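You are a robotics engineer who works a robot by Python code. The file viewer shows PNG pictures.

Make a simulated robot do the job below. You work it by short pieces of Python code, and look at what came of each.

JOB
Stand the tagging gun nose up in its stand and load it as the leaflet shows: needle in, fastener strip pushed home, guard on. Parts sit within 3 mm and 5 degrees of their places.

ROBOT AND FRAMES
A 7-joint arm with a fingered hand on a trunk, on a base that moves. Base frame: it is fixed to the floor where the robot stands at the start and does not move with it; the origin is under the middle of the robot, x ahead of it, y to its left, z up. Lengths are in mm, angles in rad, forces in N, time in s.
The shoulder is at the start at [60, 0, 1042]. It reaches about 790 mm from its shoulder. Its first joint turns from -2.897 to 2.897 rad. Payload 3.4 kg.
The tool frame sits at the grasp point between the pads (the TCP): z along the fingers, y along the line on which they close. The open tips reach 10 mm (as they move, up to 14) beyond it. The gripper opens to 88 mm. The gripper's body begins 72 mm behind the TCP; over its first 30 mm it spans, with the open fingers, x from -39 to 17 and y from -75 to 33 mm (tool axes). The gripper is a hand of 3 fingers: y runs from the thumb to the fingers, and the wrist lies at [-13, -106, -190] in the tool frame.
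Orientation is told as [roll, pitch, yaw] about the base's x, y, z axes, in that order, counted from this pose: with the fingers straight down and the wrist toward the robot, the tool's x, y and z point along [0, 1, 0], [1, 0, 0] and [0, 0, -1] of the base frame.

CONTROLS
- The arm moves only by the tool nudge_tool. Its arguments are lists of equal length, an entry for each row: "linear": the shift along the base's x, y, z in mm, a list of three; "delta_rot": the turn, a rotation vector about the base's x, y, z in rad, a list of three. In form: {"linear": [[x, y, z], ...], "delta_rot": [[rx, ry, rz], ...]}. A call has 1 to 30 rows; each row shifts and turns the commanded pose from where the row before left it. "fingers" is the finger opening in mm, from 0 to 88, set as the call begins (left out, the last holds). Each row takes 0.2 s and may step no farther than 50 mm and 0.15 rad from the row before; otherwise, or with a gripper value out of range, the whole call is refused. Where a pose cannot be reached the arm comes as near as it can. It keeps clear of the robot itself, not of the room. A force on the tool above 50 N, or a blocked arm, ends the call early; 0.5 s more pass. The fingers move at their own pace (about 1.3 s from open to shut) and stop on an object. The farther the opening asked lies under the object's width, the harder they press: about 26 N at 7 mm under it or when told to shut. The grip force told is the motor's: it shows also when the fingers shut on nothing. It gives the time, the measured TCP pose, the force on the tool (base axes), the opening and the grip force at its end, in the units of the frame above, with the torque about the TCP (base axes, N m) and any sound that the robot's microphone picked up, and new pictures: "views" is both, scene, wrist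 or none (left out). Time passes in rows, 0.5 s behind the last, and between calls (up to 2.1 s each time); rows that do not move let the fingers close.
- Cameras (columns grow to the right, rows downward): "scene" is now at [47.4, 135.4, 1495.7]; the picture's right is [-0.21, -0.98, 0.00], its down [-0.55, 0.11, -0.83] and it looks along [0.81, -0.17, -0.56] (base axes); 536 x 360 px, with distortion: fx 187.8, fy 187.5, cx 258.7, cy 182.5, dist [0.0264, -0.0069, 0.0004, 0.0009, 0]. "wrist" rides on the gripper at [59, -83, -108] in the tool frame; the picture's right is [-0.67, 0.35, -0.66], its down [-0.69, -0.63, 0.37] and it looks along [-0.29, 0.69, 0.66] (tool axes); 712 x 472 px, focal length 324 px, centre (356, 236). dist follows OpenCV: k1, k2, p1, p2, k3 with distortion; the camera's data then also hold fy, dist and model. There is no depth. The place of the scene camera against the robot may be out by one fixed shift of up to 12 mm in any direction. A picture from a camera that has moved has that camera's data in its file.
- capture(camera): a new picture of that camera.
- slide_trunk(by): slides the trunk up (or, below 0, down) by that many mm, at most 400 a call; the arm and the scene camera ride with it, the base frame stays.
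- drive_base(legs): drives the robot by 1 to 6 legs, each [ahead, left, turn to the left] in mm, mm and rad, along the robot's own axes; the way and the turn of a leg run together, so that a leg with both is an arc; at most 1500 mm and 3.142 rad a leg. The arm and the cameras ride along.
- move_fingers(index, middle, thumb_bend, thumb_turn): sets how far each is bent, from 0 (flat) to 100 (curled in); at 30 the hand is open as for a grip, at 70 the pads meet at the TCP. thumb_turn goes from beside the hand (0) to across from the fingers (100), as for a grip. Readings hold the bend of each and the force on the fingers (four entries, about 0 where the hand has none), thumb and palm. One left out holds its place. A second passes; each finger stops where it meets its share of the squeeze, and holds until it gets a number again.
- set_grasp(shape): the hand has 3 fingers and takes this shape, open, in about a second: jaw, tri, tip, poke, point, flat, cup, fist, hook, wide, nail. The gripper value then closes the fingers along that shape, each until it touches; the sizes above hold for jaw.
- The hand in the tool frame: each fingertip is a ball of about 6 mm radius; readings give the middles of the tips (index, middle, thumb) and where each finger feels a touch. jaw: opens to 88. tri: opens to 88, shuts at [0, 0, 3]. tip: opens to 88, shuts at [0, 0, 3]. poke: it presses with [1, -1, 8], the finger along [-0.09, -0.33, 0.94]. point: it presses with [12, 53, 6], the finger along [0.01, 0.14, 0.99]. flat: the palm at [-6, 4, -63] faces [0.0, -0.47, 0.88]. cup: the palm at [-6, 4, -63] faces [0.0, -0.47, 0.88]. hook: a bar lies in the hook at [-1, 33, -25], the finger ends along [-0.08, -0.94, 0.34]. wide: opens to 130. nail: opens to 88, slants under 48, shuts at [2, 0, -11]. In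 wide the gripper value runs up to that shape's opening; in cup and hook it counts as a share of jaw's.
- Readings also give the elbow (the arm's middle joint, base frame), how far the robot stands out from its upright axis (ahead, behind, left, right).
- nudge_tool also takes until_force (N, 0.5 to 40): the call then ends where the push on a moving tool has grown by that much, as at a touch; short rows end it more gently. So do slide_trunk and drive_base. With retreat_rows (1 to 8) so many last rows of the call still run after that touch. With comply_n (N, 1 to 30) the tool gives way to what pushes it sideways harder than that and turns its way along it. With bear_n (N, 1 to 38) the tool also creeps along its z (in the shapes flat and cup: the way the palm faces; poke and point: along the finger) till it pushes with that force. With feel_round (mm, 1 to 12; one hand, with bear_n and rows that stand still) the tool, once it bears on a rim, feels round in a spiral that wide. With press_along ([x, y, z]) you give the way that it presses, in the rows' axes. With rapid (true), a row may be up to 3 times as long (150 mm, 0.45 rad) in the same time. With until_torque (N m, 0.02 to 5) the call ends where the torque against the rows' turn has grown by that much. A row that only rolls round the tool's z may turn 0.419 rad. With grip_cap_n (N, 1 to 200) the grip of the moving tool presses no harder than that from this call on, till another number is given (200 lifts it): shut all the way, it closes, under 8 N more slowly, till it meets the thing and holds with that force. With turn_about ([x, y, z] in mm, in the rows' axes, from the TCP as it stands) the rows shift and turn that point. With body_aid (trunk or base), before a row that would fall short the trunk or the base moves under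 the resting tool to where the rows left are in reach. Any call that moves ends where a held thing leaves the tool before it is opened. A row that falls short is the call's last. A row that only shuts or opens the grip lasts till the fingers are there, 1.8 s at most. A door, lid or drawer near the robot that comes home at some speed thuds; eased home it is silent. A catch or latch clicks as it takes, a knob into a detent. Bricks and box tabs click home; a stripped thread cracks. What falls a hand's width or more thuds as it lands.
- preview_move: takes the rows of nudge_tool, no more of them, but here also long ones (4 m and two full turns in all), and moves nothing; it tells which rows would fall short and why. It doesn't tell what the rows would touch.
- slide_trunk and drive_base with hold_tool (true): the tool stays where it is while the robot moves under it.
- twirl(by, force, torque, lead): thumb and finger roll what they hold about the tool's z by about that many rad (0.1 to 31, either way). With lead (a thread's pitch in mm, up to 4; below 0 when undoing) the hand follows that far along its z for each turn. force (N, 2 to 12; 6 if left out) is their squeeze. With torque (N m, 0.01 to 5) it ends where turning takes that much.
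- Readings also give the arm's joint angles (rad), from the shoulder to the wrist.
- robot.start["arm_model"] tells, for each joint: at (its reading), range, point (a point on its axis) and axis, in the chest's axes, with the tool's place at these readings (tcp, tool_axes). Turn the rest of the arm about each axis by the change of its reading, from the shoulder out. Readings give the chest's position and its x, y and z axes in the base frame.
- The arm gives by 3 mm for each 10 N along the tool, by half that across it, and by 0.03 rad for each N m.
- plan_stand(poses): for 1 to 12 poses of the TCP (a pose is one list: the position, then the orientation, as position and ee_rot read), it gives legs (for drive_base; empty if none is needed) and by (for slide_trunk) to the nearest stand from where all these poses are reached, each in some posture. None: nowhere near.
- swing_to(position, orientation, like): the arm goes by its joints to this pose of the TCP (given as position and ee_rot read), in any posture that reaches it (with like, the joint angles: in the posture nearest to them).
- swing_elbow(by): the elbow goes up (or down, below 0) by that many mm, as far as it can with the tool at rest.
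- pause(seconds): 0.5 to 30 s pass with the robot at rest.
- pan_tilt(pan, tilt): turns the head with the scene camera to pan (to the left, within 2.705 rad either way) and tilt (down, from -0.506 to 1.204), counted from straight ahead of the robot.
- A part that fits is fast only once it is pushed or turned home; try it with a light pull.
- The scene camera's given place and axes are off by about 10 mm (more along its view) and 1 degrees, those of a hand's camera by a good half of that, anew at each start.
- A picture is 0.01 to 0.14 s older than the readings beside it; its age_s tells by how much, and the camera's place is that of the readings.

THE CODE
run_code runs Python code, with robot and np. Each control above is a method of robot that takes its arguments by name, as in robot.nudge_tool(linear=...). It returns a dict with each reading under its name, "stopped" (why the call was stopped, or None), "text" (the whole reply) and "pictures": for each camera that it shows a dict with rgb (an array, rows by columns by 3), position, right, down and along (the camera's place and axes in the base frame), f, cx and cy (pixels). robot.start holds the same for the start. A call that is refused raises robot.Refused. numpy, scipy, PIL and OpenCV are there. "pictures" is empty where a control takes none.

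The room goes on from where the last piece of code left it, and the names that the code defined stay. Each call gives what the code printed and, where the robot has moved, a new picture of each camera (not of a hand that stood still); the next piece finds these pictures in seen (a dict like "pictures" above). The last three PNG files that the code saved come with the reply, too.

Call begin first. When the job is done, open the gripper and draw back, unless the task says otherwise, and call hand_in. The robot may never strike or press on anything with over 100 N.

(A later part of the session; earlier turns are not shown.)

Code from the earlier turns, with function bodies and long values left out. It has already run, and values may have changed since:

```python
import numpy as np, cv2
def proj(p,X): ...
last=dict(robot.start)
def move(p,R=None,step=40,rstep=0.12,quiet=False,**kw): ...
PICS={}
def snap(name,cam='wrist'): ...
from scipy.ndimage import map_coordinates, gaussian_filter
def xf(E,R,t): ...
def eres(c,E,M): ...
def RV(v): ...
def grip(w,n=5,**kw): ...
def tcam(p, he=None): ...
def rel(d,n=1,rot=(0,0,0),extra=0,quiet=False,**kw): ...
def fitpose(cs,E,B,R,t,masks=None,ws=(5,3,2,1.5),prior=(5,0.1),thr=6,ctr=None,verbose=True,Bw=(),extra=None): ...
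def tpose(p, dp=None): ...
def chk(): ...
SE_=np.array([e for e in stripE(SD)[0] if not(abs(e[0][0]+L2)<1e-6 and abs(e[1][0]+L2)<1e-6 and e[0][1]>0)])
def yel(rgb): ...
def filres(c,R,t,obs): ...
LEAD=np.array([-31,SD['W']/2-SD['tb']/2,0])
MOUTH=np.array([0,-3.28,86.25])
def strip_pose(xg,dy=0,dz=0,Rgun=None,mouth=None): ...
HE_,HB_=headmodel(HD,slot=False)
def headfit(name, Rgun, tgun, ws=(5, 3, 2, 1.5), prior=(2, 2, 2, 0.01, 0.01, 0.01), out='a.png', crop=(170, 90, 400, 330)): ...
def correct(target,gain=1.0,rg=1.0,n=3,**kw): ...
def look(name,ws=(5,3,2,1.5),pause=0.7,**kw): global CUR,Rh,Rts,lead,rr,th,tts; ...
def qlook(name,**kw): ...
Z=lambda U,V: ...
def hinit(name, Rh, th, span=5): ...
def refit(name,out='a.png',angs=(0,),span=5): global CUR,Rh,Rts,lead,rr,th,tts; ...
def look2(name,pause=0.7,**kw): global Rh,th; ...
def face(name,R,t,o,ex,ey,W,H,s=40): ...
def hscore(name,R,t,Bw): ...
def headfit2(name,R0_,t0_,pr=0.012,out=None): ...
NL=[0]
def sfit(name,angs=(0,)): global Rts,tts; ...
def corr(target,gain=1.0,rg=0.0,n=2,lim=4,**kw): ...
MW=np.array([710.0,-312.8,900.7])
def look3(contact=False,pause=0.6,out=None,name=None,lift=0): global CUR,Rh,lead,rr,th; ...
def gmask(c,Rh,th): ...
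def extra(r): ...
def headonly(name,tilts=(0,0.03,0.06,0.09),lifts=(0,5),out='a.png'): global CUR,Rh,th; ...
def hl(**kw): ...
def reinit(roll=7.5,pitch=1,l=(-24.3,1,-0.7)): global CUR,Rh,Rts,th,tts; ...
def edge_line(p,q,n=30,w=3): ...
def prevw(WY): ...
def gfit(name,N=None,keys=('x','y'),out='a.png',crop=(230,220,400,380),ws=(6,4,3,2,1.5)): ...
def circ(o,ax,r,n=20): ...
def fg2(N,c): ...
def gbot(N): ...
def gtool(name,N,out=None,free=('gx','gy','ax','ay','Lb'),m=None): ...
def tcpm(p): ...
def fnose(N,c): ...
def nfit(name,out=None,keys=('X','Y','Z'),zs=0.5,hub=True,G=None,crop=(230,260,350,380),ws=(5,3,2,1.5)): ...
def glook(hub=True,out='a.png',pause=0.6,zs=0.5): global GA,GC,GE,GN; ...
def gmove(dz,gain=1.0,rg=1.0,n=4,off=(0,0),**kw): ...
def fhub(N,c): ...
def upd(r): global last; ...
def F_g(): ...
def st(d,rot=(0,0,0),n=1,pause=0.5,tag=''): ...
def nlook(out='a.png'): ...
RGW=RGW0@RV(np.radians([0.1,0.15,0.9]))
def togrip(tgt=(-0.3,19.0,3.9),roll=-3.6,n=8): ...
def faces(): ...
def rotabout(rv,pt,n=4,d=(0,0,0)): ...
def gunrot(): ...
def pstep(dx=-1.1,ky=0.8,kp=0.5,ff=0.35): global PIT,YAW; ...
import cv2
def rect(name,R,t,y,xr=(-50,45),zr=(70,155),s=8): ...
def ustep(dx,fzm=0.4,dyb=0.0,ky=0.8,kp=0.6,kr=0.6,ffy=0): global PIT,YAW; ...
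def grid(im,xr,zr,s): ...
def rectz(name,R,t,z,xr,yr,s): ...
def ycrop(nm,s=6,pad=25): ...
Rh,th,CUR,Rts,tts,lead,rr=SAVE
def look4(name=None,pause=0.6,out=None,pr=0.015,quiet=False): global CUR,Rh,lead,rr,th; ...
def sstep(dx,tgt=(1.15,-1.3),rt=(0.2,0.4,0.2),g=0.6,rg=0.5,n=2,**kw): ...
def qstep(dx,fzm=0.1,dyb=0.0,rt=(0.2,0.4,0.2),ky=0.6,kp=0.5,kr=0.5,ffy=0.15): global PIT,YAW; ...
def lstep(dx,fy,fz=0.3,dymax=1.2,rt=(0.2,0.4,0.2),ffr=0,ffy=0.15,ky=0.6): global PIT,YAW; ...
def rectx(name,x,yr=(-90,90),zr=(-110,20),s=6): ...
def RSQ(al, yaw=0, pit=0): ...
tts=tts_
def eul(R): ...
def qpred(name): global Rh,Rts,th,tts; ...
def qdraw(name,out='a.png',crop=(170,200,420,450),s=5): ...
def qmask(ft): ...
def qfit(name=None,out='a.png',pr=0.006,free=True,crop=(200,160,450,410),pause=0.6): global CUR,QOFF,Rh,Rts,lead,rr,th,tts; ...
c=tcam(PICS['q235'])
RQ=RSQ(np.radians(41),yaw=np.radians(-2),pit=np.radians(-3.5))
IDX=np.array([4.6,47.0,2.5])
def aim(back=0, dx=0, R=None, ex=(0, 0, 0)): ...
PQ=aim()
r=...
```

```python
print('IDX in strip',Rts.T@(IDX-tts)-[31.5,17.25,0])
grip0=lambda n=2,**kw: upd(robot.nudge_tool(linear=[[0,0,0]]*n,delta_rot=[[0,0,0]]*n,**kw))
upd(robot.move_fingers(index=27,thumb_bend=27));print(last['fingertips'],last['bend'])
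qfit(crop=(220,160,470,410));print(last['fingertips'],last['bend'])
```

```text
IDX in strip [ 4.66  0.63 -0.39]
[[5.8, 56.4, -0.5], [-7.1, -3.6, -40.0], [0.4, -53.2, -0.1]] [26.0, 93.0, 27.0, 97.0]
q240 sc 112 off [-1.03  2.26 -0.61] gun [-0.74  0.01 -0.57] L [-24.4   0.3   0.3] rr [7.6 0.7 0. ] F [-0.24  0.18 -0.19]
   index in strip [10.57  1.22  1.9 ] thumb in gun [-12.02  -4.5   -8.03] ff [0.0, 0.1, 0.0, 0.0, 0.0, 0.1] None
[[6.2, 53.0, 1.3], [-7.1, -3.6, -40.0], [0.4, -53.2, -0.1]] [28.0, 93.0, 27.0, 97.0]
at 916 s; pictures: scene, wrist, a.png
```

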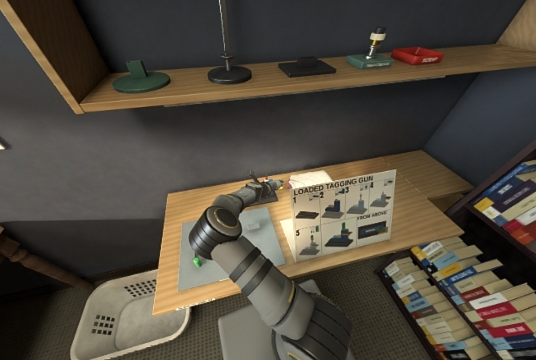

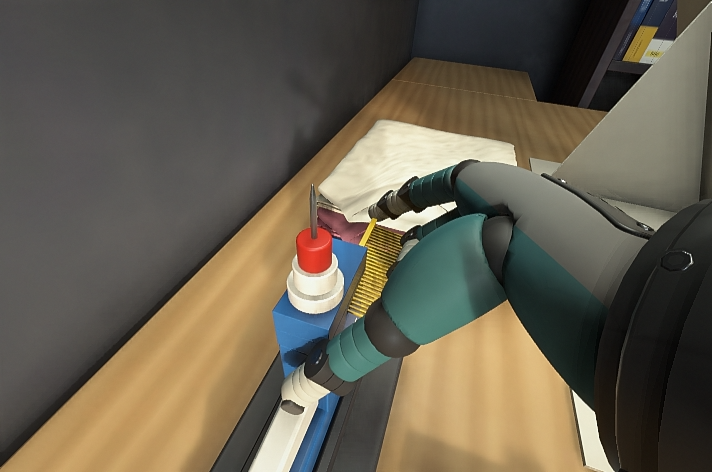

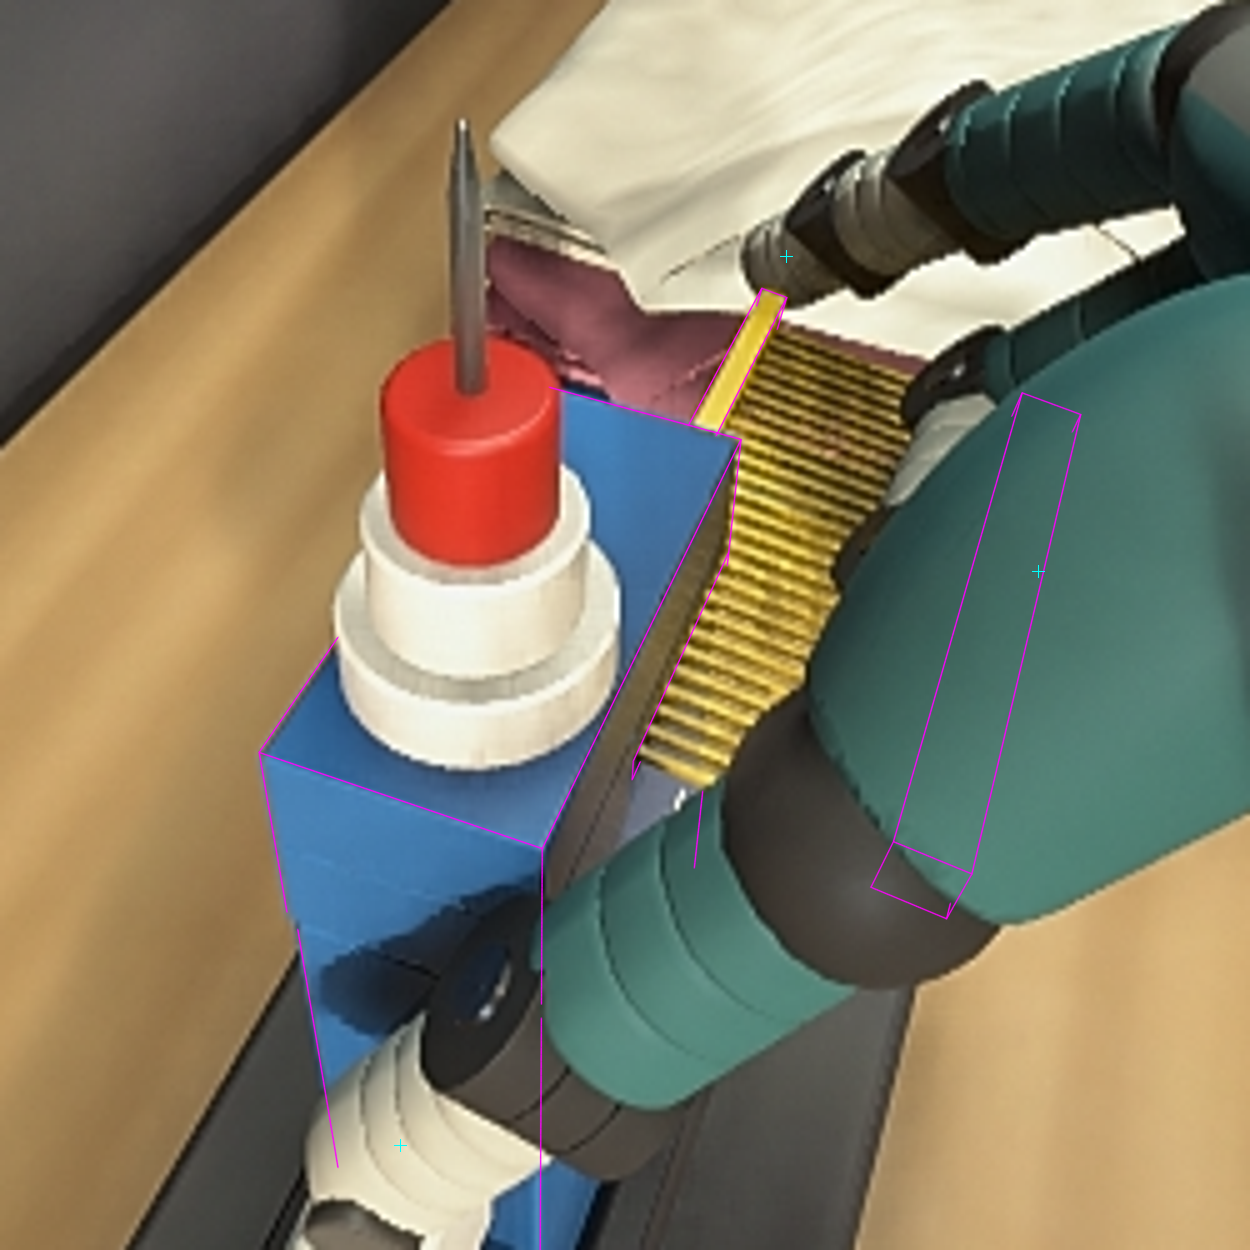

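```python
rel(RGW@[0.8,-1.3,0],n=2,quiet=True,grip_cap_n=5);qfit(out=None)
upd(robot.move_fingers(index=37,thumb_bend=39));print(last['fingertips'],last['bend'],last['finger forces'],last.get('touch'),last['ft_force'])
qfit(crop=(220,160,470,410));print(last['fingertips'],last['bend'])
```

```text
q241 sc 116 off [-0.88  2.29 -1.21] gun [-0.75 -0.01 -0.37] L [-24.4   0.3   0.3] rr [7.6 0.7 0. ] F [ 0.3  -0.16  0.42]
   index in strip [ 7.49 -1.22  0.85] thumb in gun [-10.59  -5.41  -7.62] ff [0.2, 0.0, 0.0, 0.0, 0.2, 0.0] None
[[5.5, 46.1, 3.1], [-7.1, -3.6, -40.0], [0.9, -51.0, 1.3]] [34.0, 93.0, 35.0, 98.0] [1.2, 0.0, 0.1, 0.1, 0.0, 0.1] [[6.8, 41.0, 4.2], None, None] [-0.6, -0.2, -0.3]
q242 sc 96 off [-3.85  1.71  3.38] gun [-0.17 -0.28 -0.66] L [-24.4   0.3   0.3] rr [7.6 0.7 0. ] F [-0.48 -0.42 -0.11]
   index in strip [ 8.86  0.06 -2.72] thumb in gun [ -1.41  -3.02 -11.37] ff [2.5, 0.1, 0.0, 0.0, 4.0, 0.0] [[7.1, 44.0, 3.1], None, [0.8, -40.6, -1.2]]
[[5.2, 48.3, 1.6], [-7.1, -3.6, -40.0], [1.2, -45.5, 1.9]] [33.0, 93.0, 37.0, 98.0]
at 920 s; pictures: scene, wrist, a.png
```

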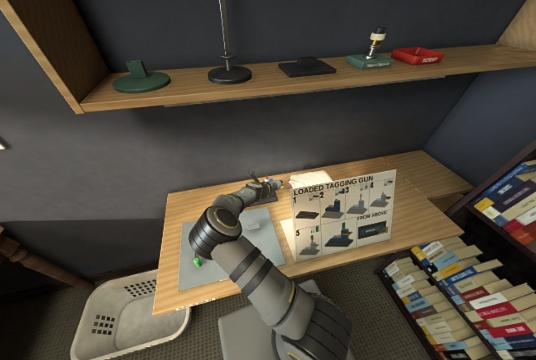

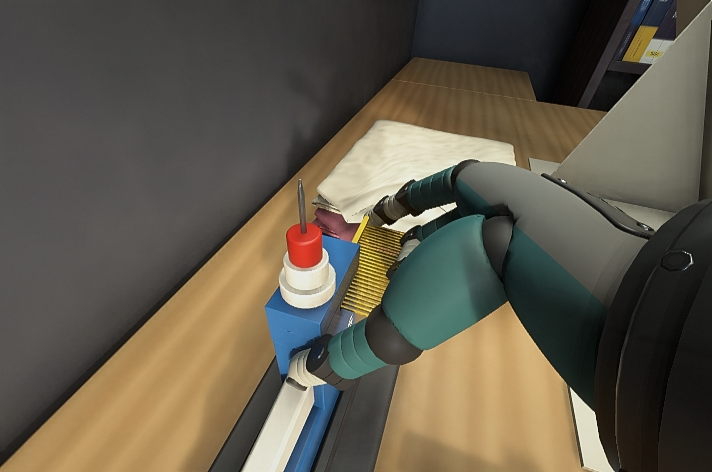

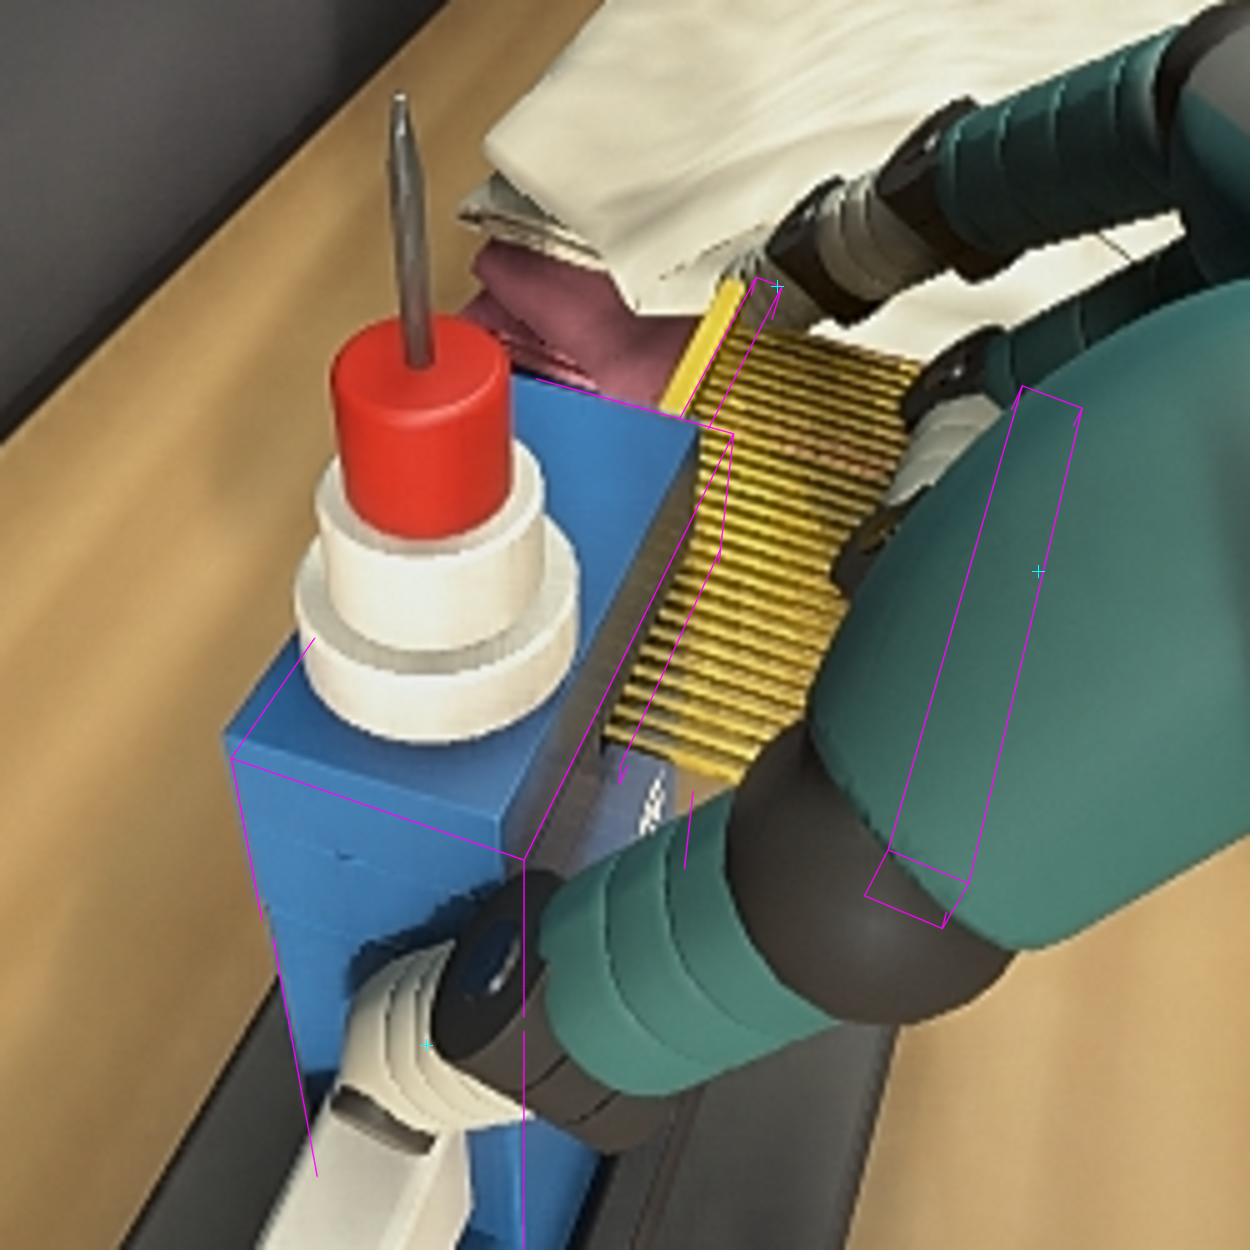

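```python
EH2=np.concatenate([HE_[:12],[[[-45.21,-10.5,102],[-45.21,-10.5,62]]]])
def qfit2(name=None,out='a.png',pause=0.6,crop=(220,160,470,410),rolls=(7.6,4,0),wide=True):
    global Rh,th,Rts,tts,CUR,lead,rr
    if name is None:
        NL[0]+=1;name='q%d'%NL[0];upd(robot.pause(seconds=pause));snap(name)
    CUR=name;p=PICS[name];c=tcam(p);ft=np.array(p['read']['fingertips'],float);m=qmask(ft)
    qpred(name);R0_,t0_=Rh,th+Rh@[-1,2.2,-0.7];best=None;piv=np.array([-60,0,0.])
    Rrel=RV(np.radians([0,0.5,0]));trel=MOUTH+[-24.6,0.3,0]-Rrel@LEAD
    TB=np.array([e for e in SE_ if min(e[0][1],e[1][1])>15 and min(e[0][2],e[1][2])>4])
    E=np.concatenate([HE_[:12],xf(TB,Rrel,trel)])
    for ln in ((-3.6,-2.4,-1.2,0,1.2,2.4) if wide else (0,)):
      for d in ((0,0,0),(2,0,0),(0,0,2),(2,0,2),(-2,0,0)):
        R=R0_@RV(np.radians([ln,0,0]));t=t0_+R0_@(piv+d)-R@piv
        try: R,t,Ms=fitpose([c],E,HB_,R,t,[m],ws=(4,3,2,1.5),prior=(2.5,0.02),thr=7,verbose=False)
        except Exception: continue
        r=eres(c,xf(E,R,t),Ms[0]);sc=np.exp(-r*r/0.4).sum()
        if best is None or sc>best[0]: best=(sc,R,t)
    sc,Rh,th=best;Rts,tts=Rh@Rrel,th+Rh@trel
    a1=(tpose(p)[0]+p['tp'])/2
    print(name,'sc %.0f'%sc,'mouth',(a1+p['tR']@(th+Rh@MOUTH)-MW)@RGW-[-2,2.2,-0.7],'gun',gunrot(),'F',F_g())
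    print('   index in strip',Rts.T@(ft[0]-tts)-[31.5,17.25,0],'thumb in gun',Rh.T@(ft[2]-th)-[-45.2,0,86.25],'ff',p['read']['finger forces'],[None if t_ is None else (Rh.T@(np.array(t_)-th)-[0,0,86.25]).round(1) for t_ in p['read'].get('touch',[])])
    if out: qdraw(name,out,crop)
qfit2('q242')
```

```text
q242 sc 150 mouth [0.56 2.77 0.63] gun [-2.17  1.01  0.08] F [-0.48 -0.42 -0.11]
   index in strip [ 5.6  -3.42  1.67] thumb in gun [-4.61 -5.38 -9.12] ff [2.5, 0.1, 0.0, 0.0, 4.0, 0.0] [array([39.3, -3.8,  1. ]), None, array([-45.2,  -8. ,  -6.8])]
at 920 s; pictures: a.png
```

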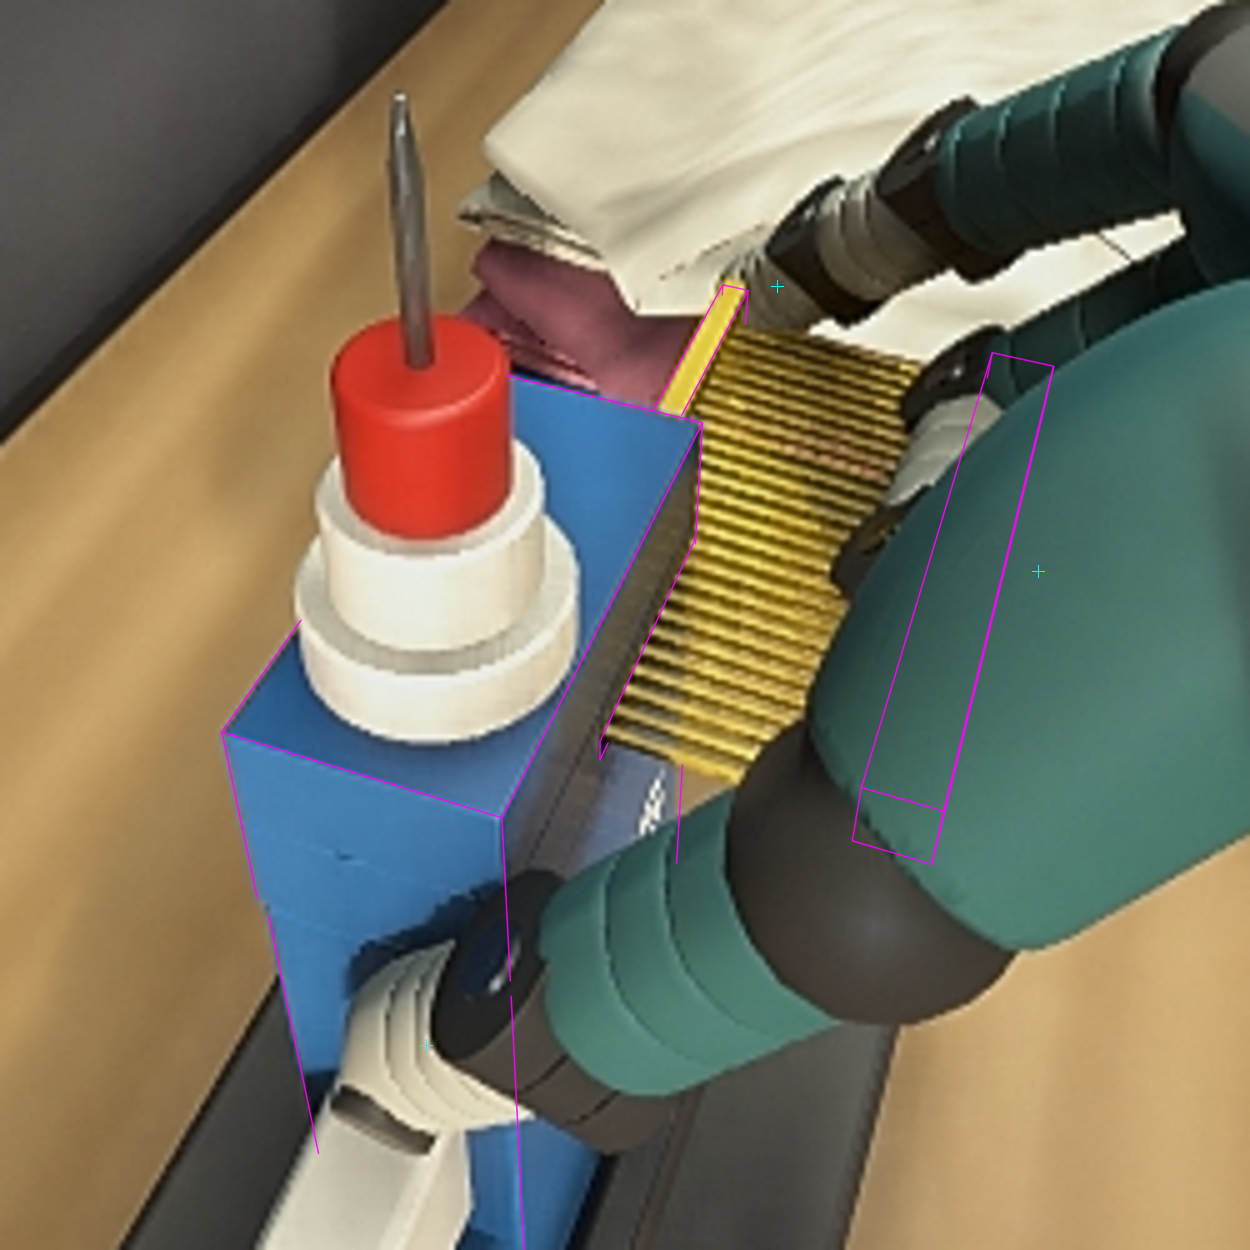

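```python
def rollfit(name=None,Rh_=None,th_=None):
    name=name or CUR;Rh_=Rh if Rh_ is None else Rh_;th_=th if th_ is None else th_
    c=tcam(PICS[name]);g=c['rgb'][...,0].astype(np.float32);m=qmask(np.array(PICS[name]['read']['fingertips'],float));out=[]
    xs=np.arange(-28,29,0.25);ys=np.arange(-6,8,0.5);X,Y=np.meshgrid(xs,ys)
    for ro in np.arange(-9,12.1,0.5):
        Rr=RV(np.radians([ro,0.5,0]));R=Rh_@Rr;t=th_+Rh_@(MOUTH+[-24.6,0.3,0]-Rr@LEAD)
        px=proj(c,np.stack([X,Y,np.full_like(X,0.4)],-1).reshape(-1,3)@R.T+t)
        v=map_coordinates(g,[px[:,1],px[:,0]],order=3).reshape(X.shape)
        pi=np.round(px).astype(int);ok=(m[pi[:,1],pi[:,0]]>0).reshape(X.shape)
        yel=(c['rgb'][pi[:,1],pi[:,0],0].astype(int)-c['rgb'][pi[:,1],pi[:,0],2]).reshape(X.shape)
        ok&=cv2.blur(yel.astype(np.float32),(11,1))>35
        v=(v-cv2.blur(v,(10,1)))*ok
        z=v*np.exp(2j*np.pi*X/2.42);s=sum(abs(z[:,k:k+24].sum()) for k in range(0,len(xs)-24,12))/max(1,ok.sum())
        out.append((s,ro,ok.sum()))
    return max(out)
print(rollfit())
sv=(Rh,th);qfit2('q240',out=None);print('free',rollfit());Rh,th=sv
rel(RGW@[-1.2,-2.4,-0.3],n=4,quiet=True);qfit2();print(rollfit())
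```

```text
(np.float64(55.640231952646005), np.float64(4.5), np.int64(4121))
q240 sc 119 mouth [ 0.69  0.66 -0.34] gun [ 0.08 -0.68 -0.47] F [-0.48 -0.42 -0.11]
   index in strip [10.09  0.35  1.93] thumb in gun [-12.82  -5.12  -6.9 ] ff [0.0, 0.1, 0.0, 0.0, 0.0, 0.1] []
free (np.float64(50.92435273210922), np.float64(7.0), np.int64(2821))
q243 sc 140 mouth [-0.26 -0.66  0.74] gun [-0.3   0.84  0.17] F [-1.3   0.08  0.26]
   index in strip [ 4.62 -3.83  1.44] thumb in gun [-3.7  -5.52 -9.04] ff [3.1, 0.0, 0.0, 0.1, 4.5, 0.1] [array([39.5, -5.9,  1.7]), None, array([-44.4,  -8.7,  -6. ])]
(np.float64(54.36200518920311), np.float64(4.0), np.int64(4329))
at 922 s; pictures: scene, wrist, a.png
```

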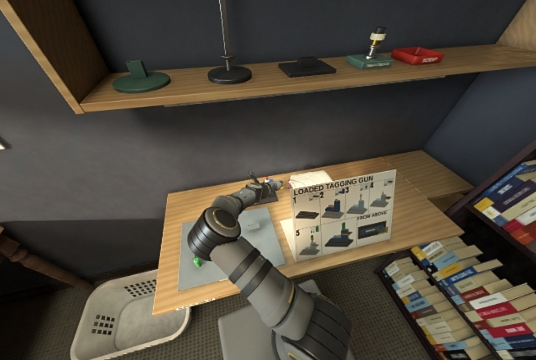

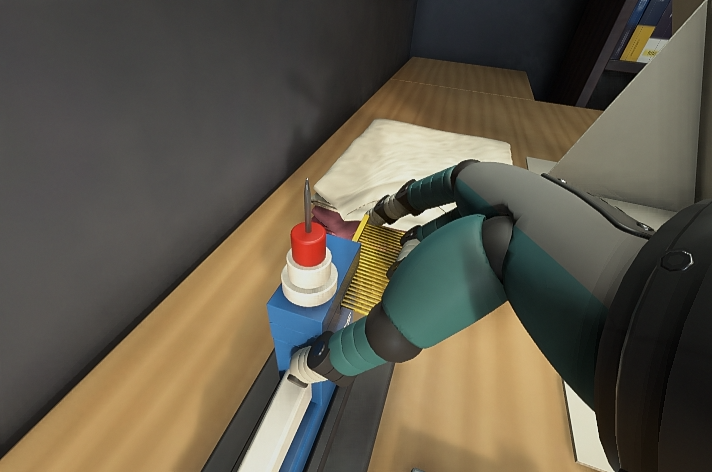

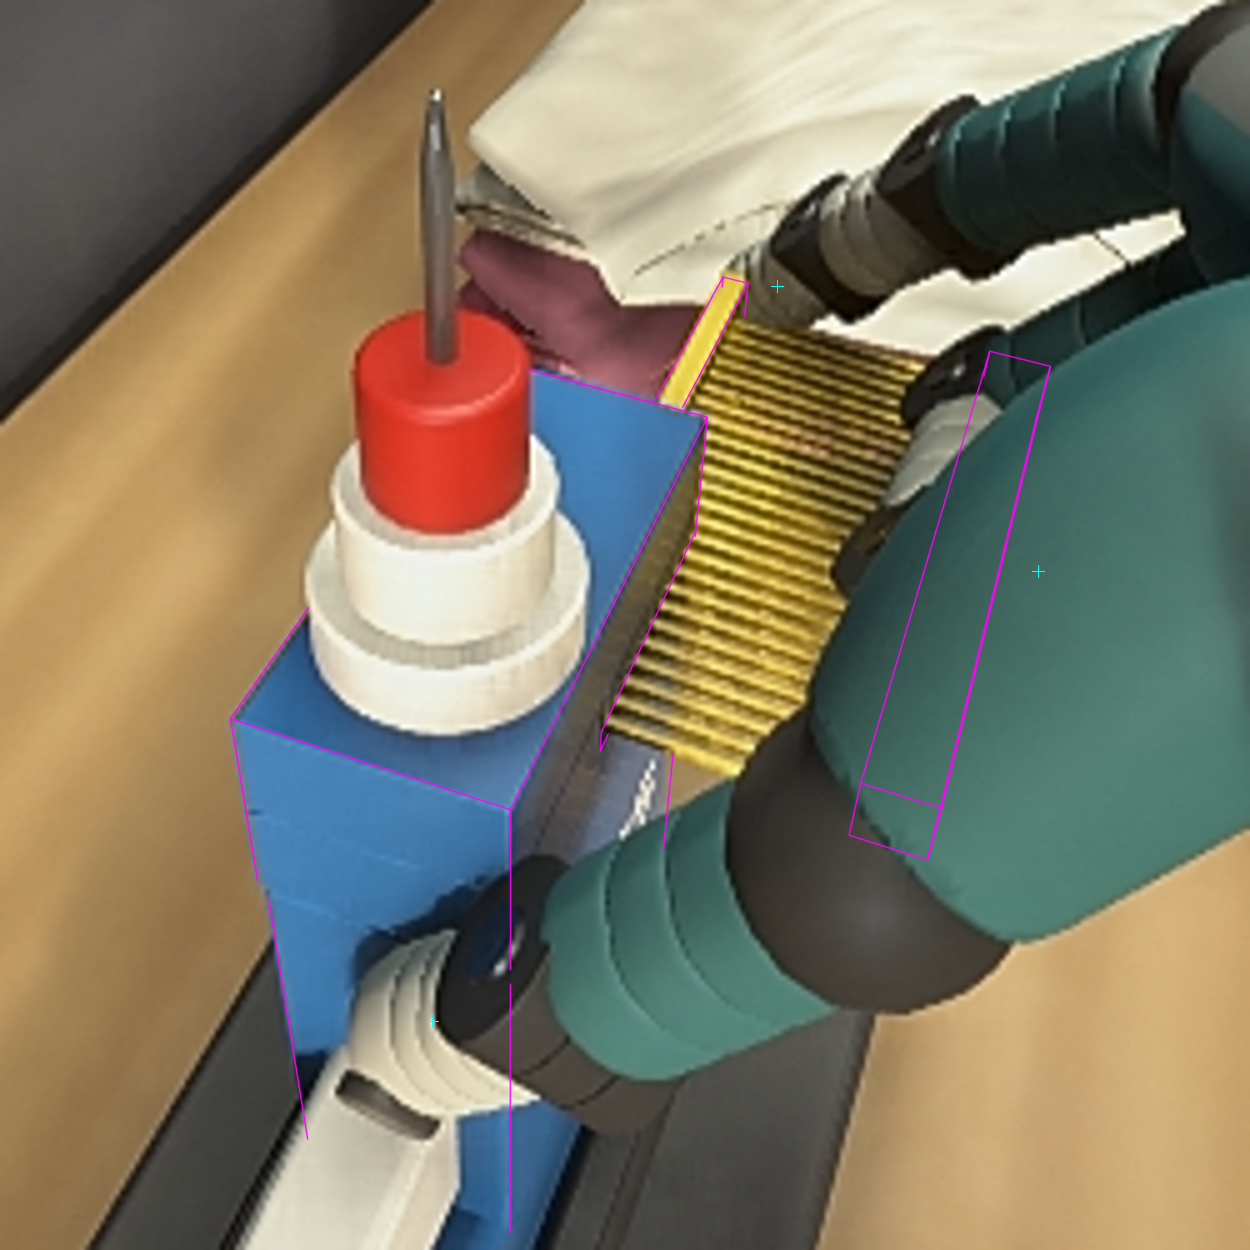

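```python
def show(): qfit2();print('   roll',rollfit()[1],last['fingertips'],last['bend'],'grip',last['grip_force'])
grip0(grip_cap_n=12);print(last['finger forces'],last['bend'])
upd(robot.move_fingers(index=42));print(last['finger forces'],last['bend'],last['ft_force'])
show()
```

```text
[2.9, 0.0, 0.1, 0.0, 4.6, 0.0] [32.0, 93.0, 38.0, 98.0]
[3.9, 0.0, 0.0, 0.0, 4.9, 0.0] [33.0, 93.0, 41.0, 98.0] [0.2, 1.6, 0.4]
q244 sc 142 mouth [-0.65 -0.03  0.91] gun [-0.38  0.33  0.45] F [-1.14  0.27  0.78]
   index in strip [ 4.59 -4.42  0.53] thumb in gun [ -3.4   -6.66 -10.12] ff [3.4, 0.1, 0.1, 0.0, 4.7, 0.0] [array([39. , -6.8,  0.8]), None, array([-43.8, -10.8,  -4.5])]
   roll 4.0 [[5.1, 47.8, 2.2], [-7.1, -3.6, -40.0], [0.0, -43.7, 3.0]] [33.0, 93.0, 34.0, 98.0] grip 4.5
at 925 s; pictures: scene, wrist, a.png
```

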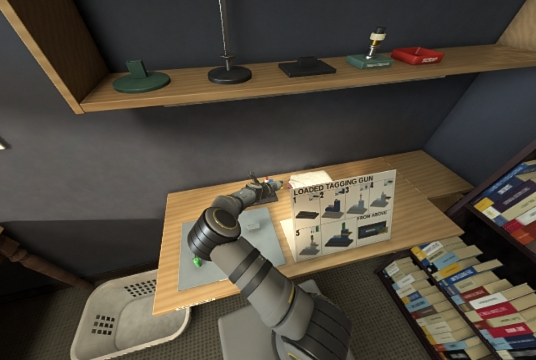

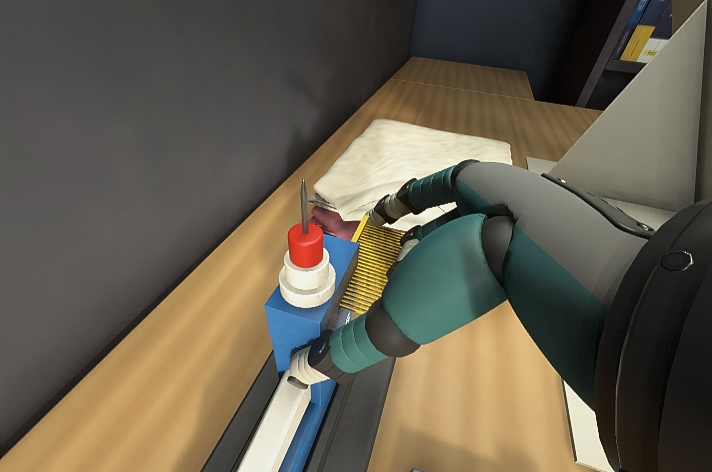

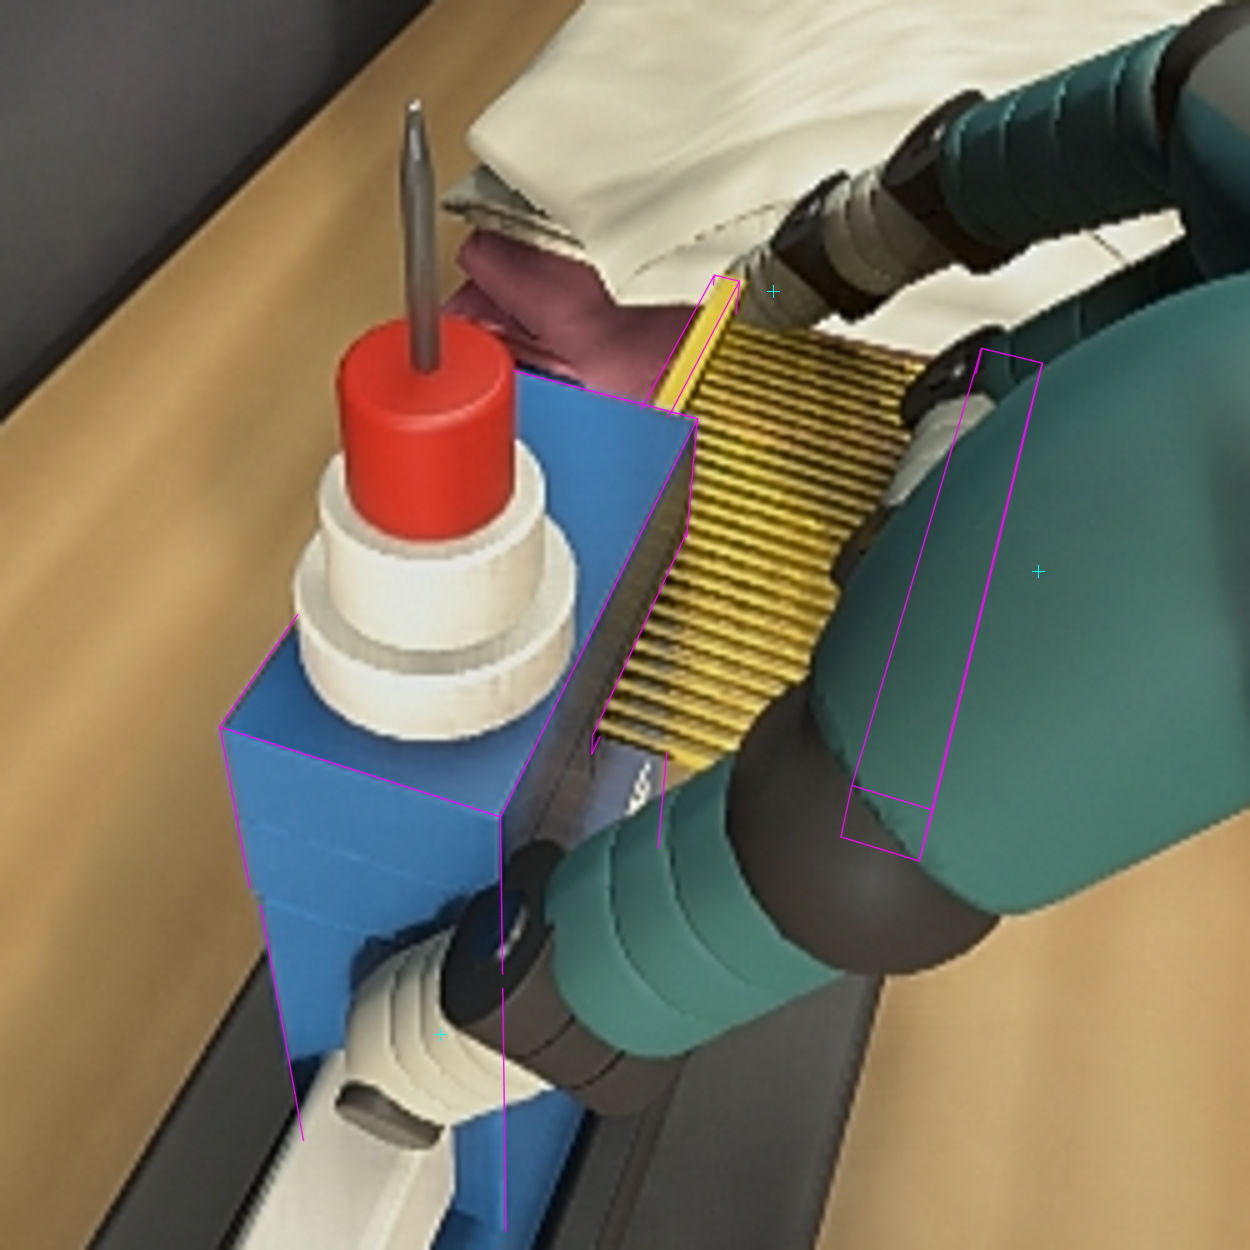

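```python
upd(robot.move_fingers(index=25,thumb_bend=25));upd(robot.pause(seconds=0.8));print(last['fingertips'],last['finger forces'])
QOFF=np.array([-1,2.2,-0.7]);qfit(crop=(220,160,470,410));print('roll',rollfit()[1])
IDX=np.array([-0.5,46.0,2.0]);RQ=RSQ(np.radians(42),yaw=np.radians(-0.3),pit=np.radians(-3.5))
PQ=aim(0,ex=np.array([-0.8,1.0,0]));print(PQ-np.array(last['position']),'thumb',(PQ+RQ@[-0.5,-46,1]-MW)@RGW+[1,-5.5,0.7])
```

```text
[[5.3, 53.9, 0.8], [-7.1, -3.6, -40.0], [0.3, -54.2, 0.0]] [0.0, 0.0, 0.0, 0.1, 0.0, 0.0]
q245 sc 134 off [-1.47  2.56 -0.11] gun [-0.39  0.02 -0.11] L [-24.4   0.3   0.3] rr [7.6 0.7 0. ] F [-0.15  0.26  0.02]
   index in strip [10.55 -4.97  2.66] thumb in gun [-13.92  -8.89  -8.15] ff [0.0, 0.1, 0.0, 0.1, 0.0, 0.1] None
roll 7.5
[ 7.   -2.51  2.86] thumb [-50.55  -2.15  -4.87]
at 928 s; pictures: scene, wrist, a.png
```

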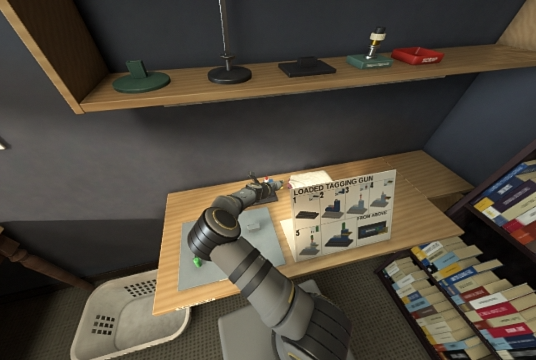

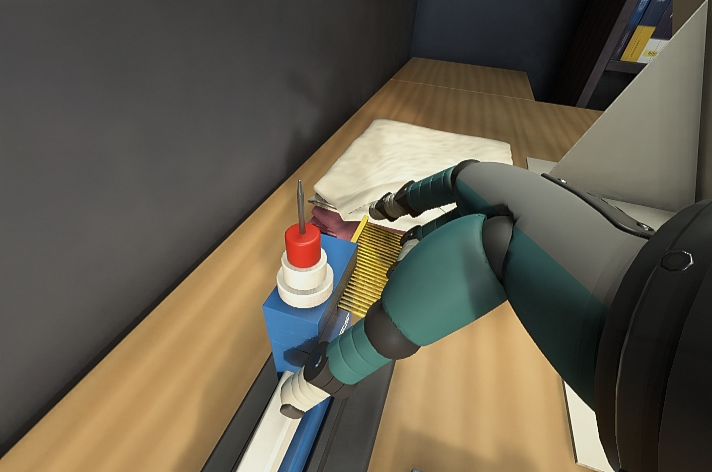

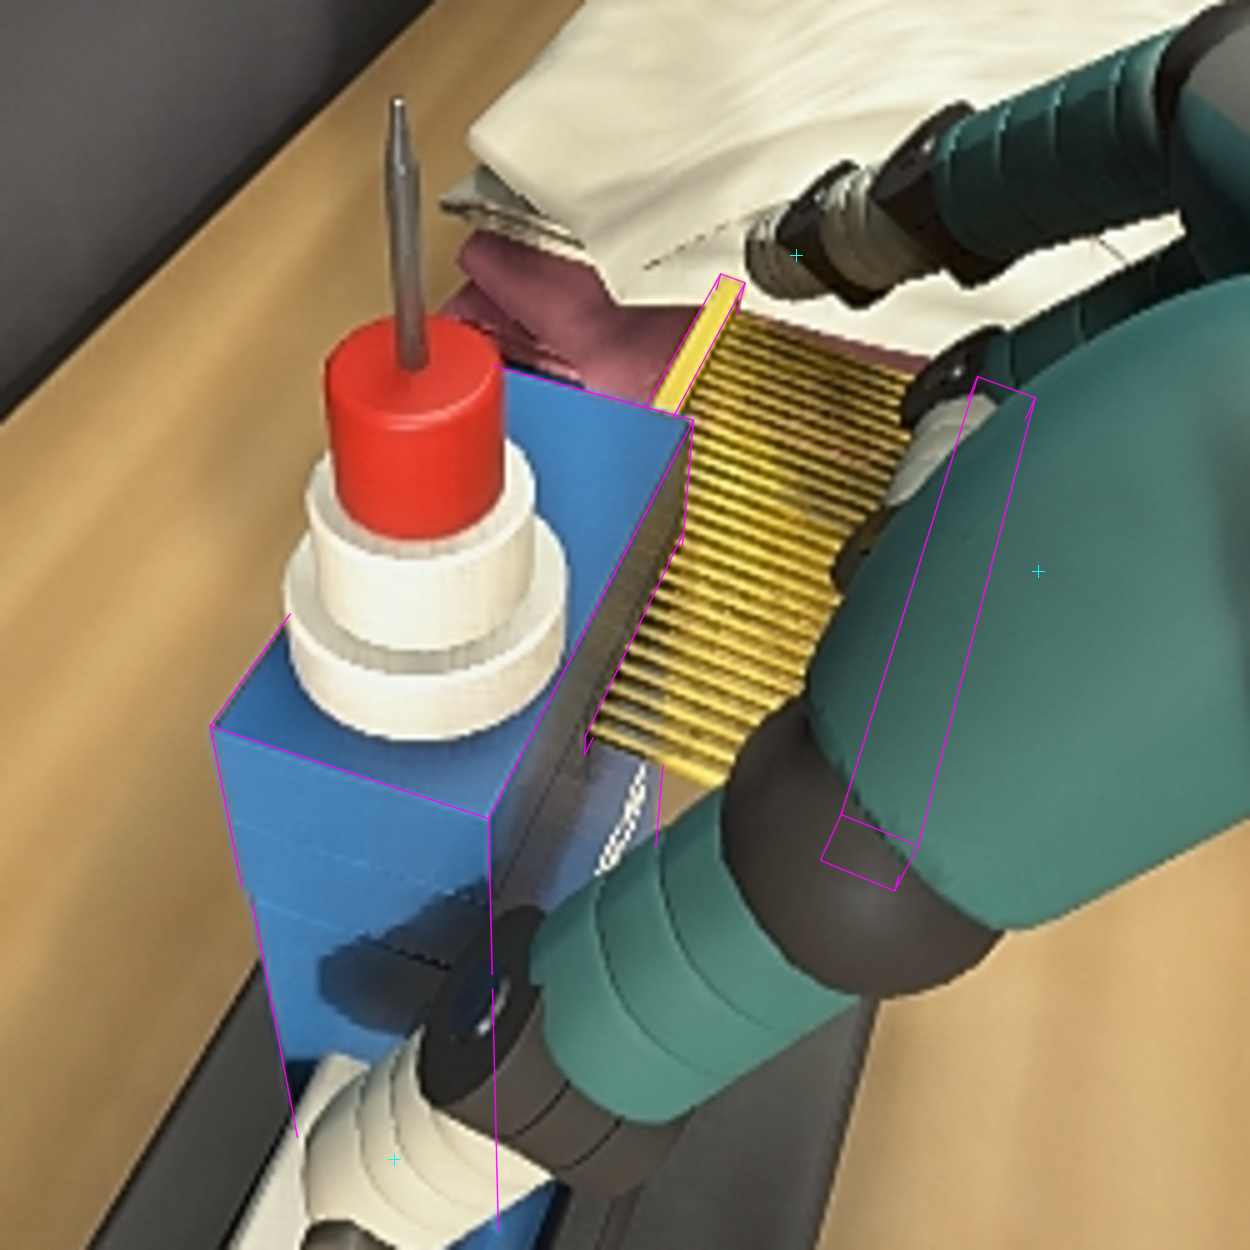

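```python
PQ=aim(0,ex=np.array([-1.6,1.0,-0.5]))
r=move(PQ,RQ,step=2,rstep=0.01,until_force=1.5)
qfit(out=None)
if not r['stopped']:
    grip(88,6,grip_cap_n=4);print(last['fingertips'],last['finger forces'],last['shape'],last['gripper_width'])
    qfit(crop=(220,160,470,410))
```

```text
t 929.6 pos [713.0, -307.7, 898.1] rot [0.738, -0.06, -1.683] F [1.0, 0.6, 0.0] M [0.0, -0.02, 0.0] w 93.3 g 0.0 stop None
q246 sc 115 off [-0.63  2.55 -0.54] gun [-0.78 -0.07 -0.25] L [-24.4   0.3   0.3] rr [ 7.6  0.7 -0. ] F [0.09 0.2  0.13]
   index in strip [11.13  3.92  3.56] thumb in gun [-13.28  -3.16  -5.86] ff [0.1, 0.1, 0.0, 0.0, 0.0, 0.1] None
[[-0.1, 51.0, 1.2], [-7.1, -3.6, -40.0], [-0.4, -49.6, -0.7]] [3.7, 0.1, 0.1, 0.0, 5.3, 0.1] tip 85.9
q247 sc 114 off [ 1.09  3.66 -1.48] gun [ 0.16  0.1  -0.15] L [-24.4   0.3   0.3] rr [ 7.6  0.7 -0. ] F [-0.2  -0.25  2.24]
   index in strip [ 5.3  -0.47  0.26] thumb in gun [-15.69  -6.42  -4.17] ff [4.0, 0.0, 0.0, 0.0, 2.9, 0.1] [[-1.0, 44.3, -0.1], None, [3.5, -37.5, -12.5]]
at 933 s; pictures: scene, wrist, a.png
```

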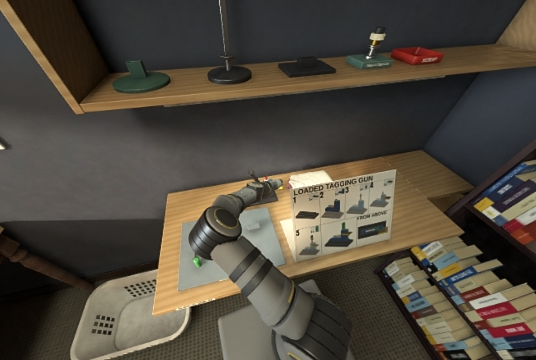

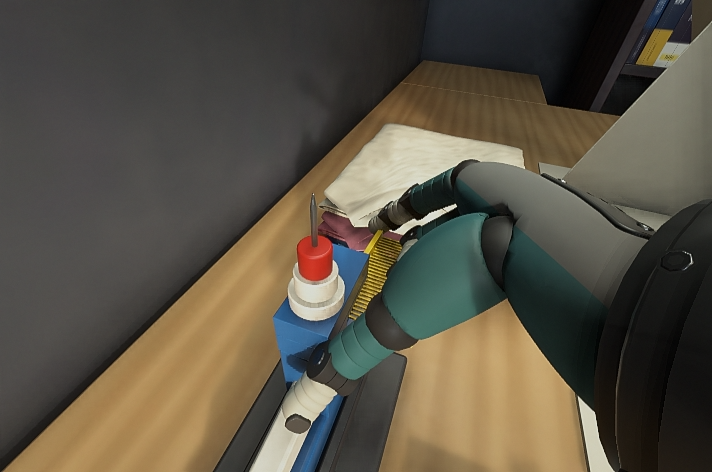

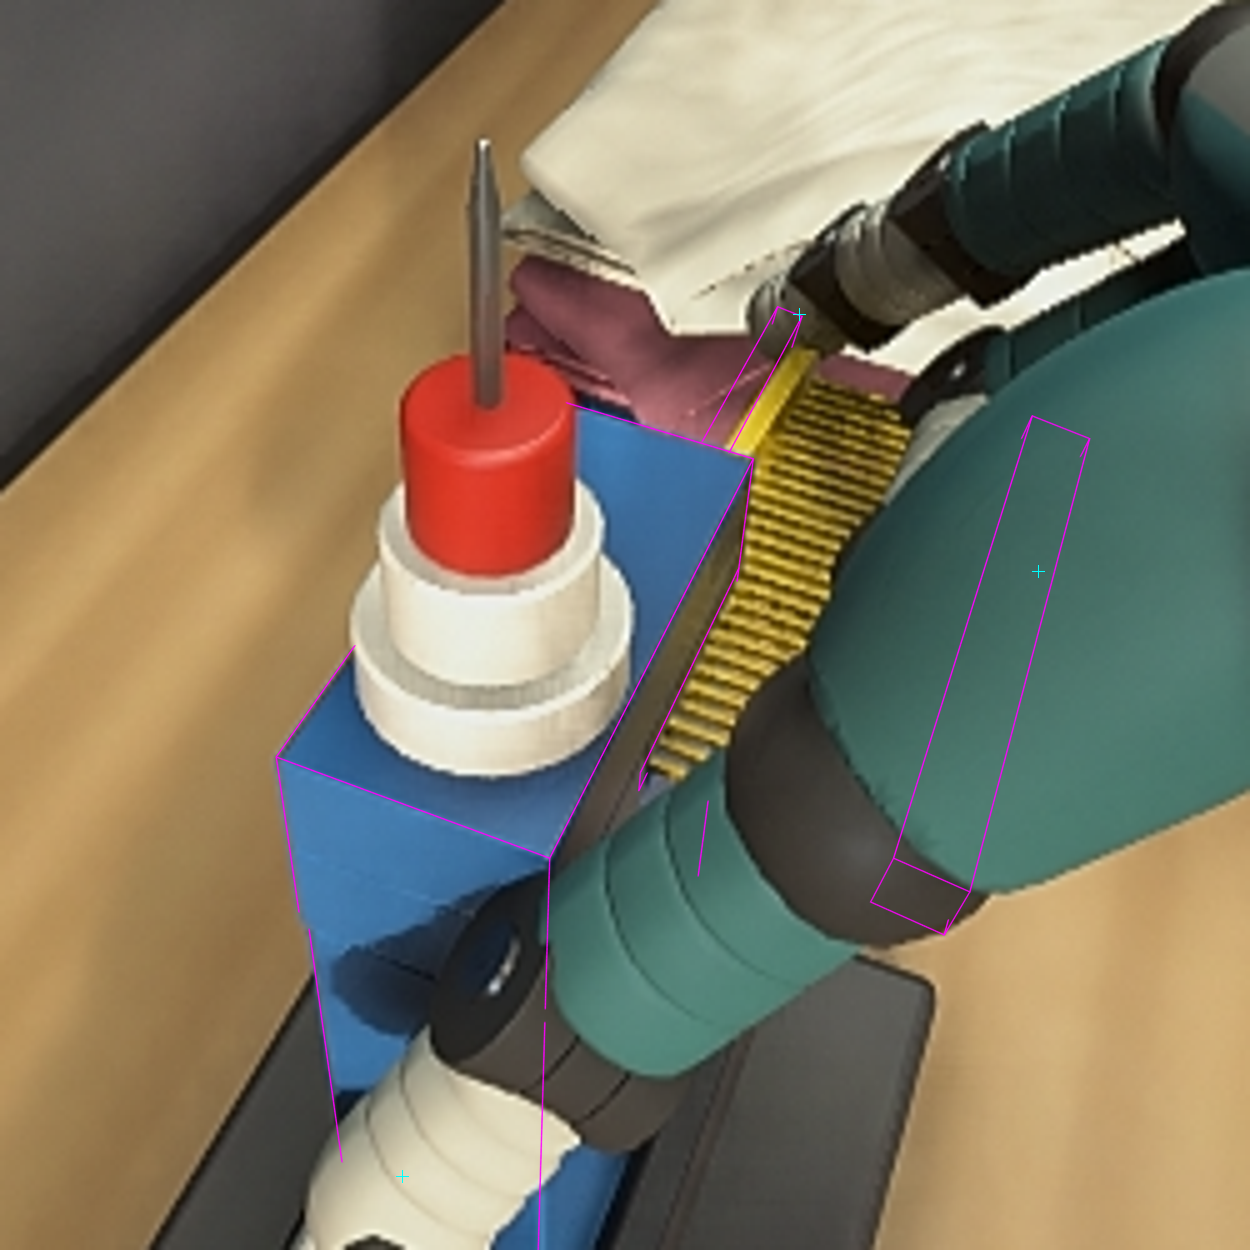

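```python
qfit2('q247');print(rollfit());print(last['ft_force'],last['moment'],last['grip_force'])
```

```text
q247 sc 124 mouth [ 2.08  1.32 -0.83] gun [ 0.07  0.15 -0.39] F [-0.2  -0.25  2.24]
   index in strip [ 5.51 -0.13  0.36] thumb in gun [-15.65  -6.52  -4.18] ff [4.0, 0.0, 0.0, 0.0, 2.9, 0.1] [array([38.8, -6. ,  0.3]), None, array([-43.7, -11. ,   7.2])]
(np.float64(51.19774116001131), np.float64(2.5), np.int64(1881))
[0.0, -0.2, 2.4] [-0.1, 0.0, 0.06] 0.0
at 933 s; pictures: a.png
```

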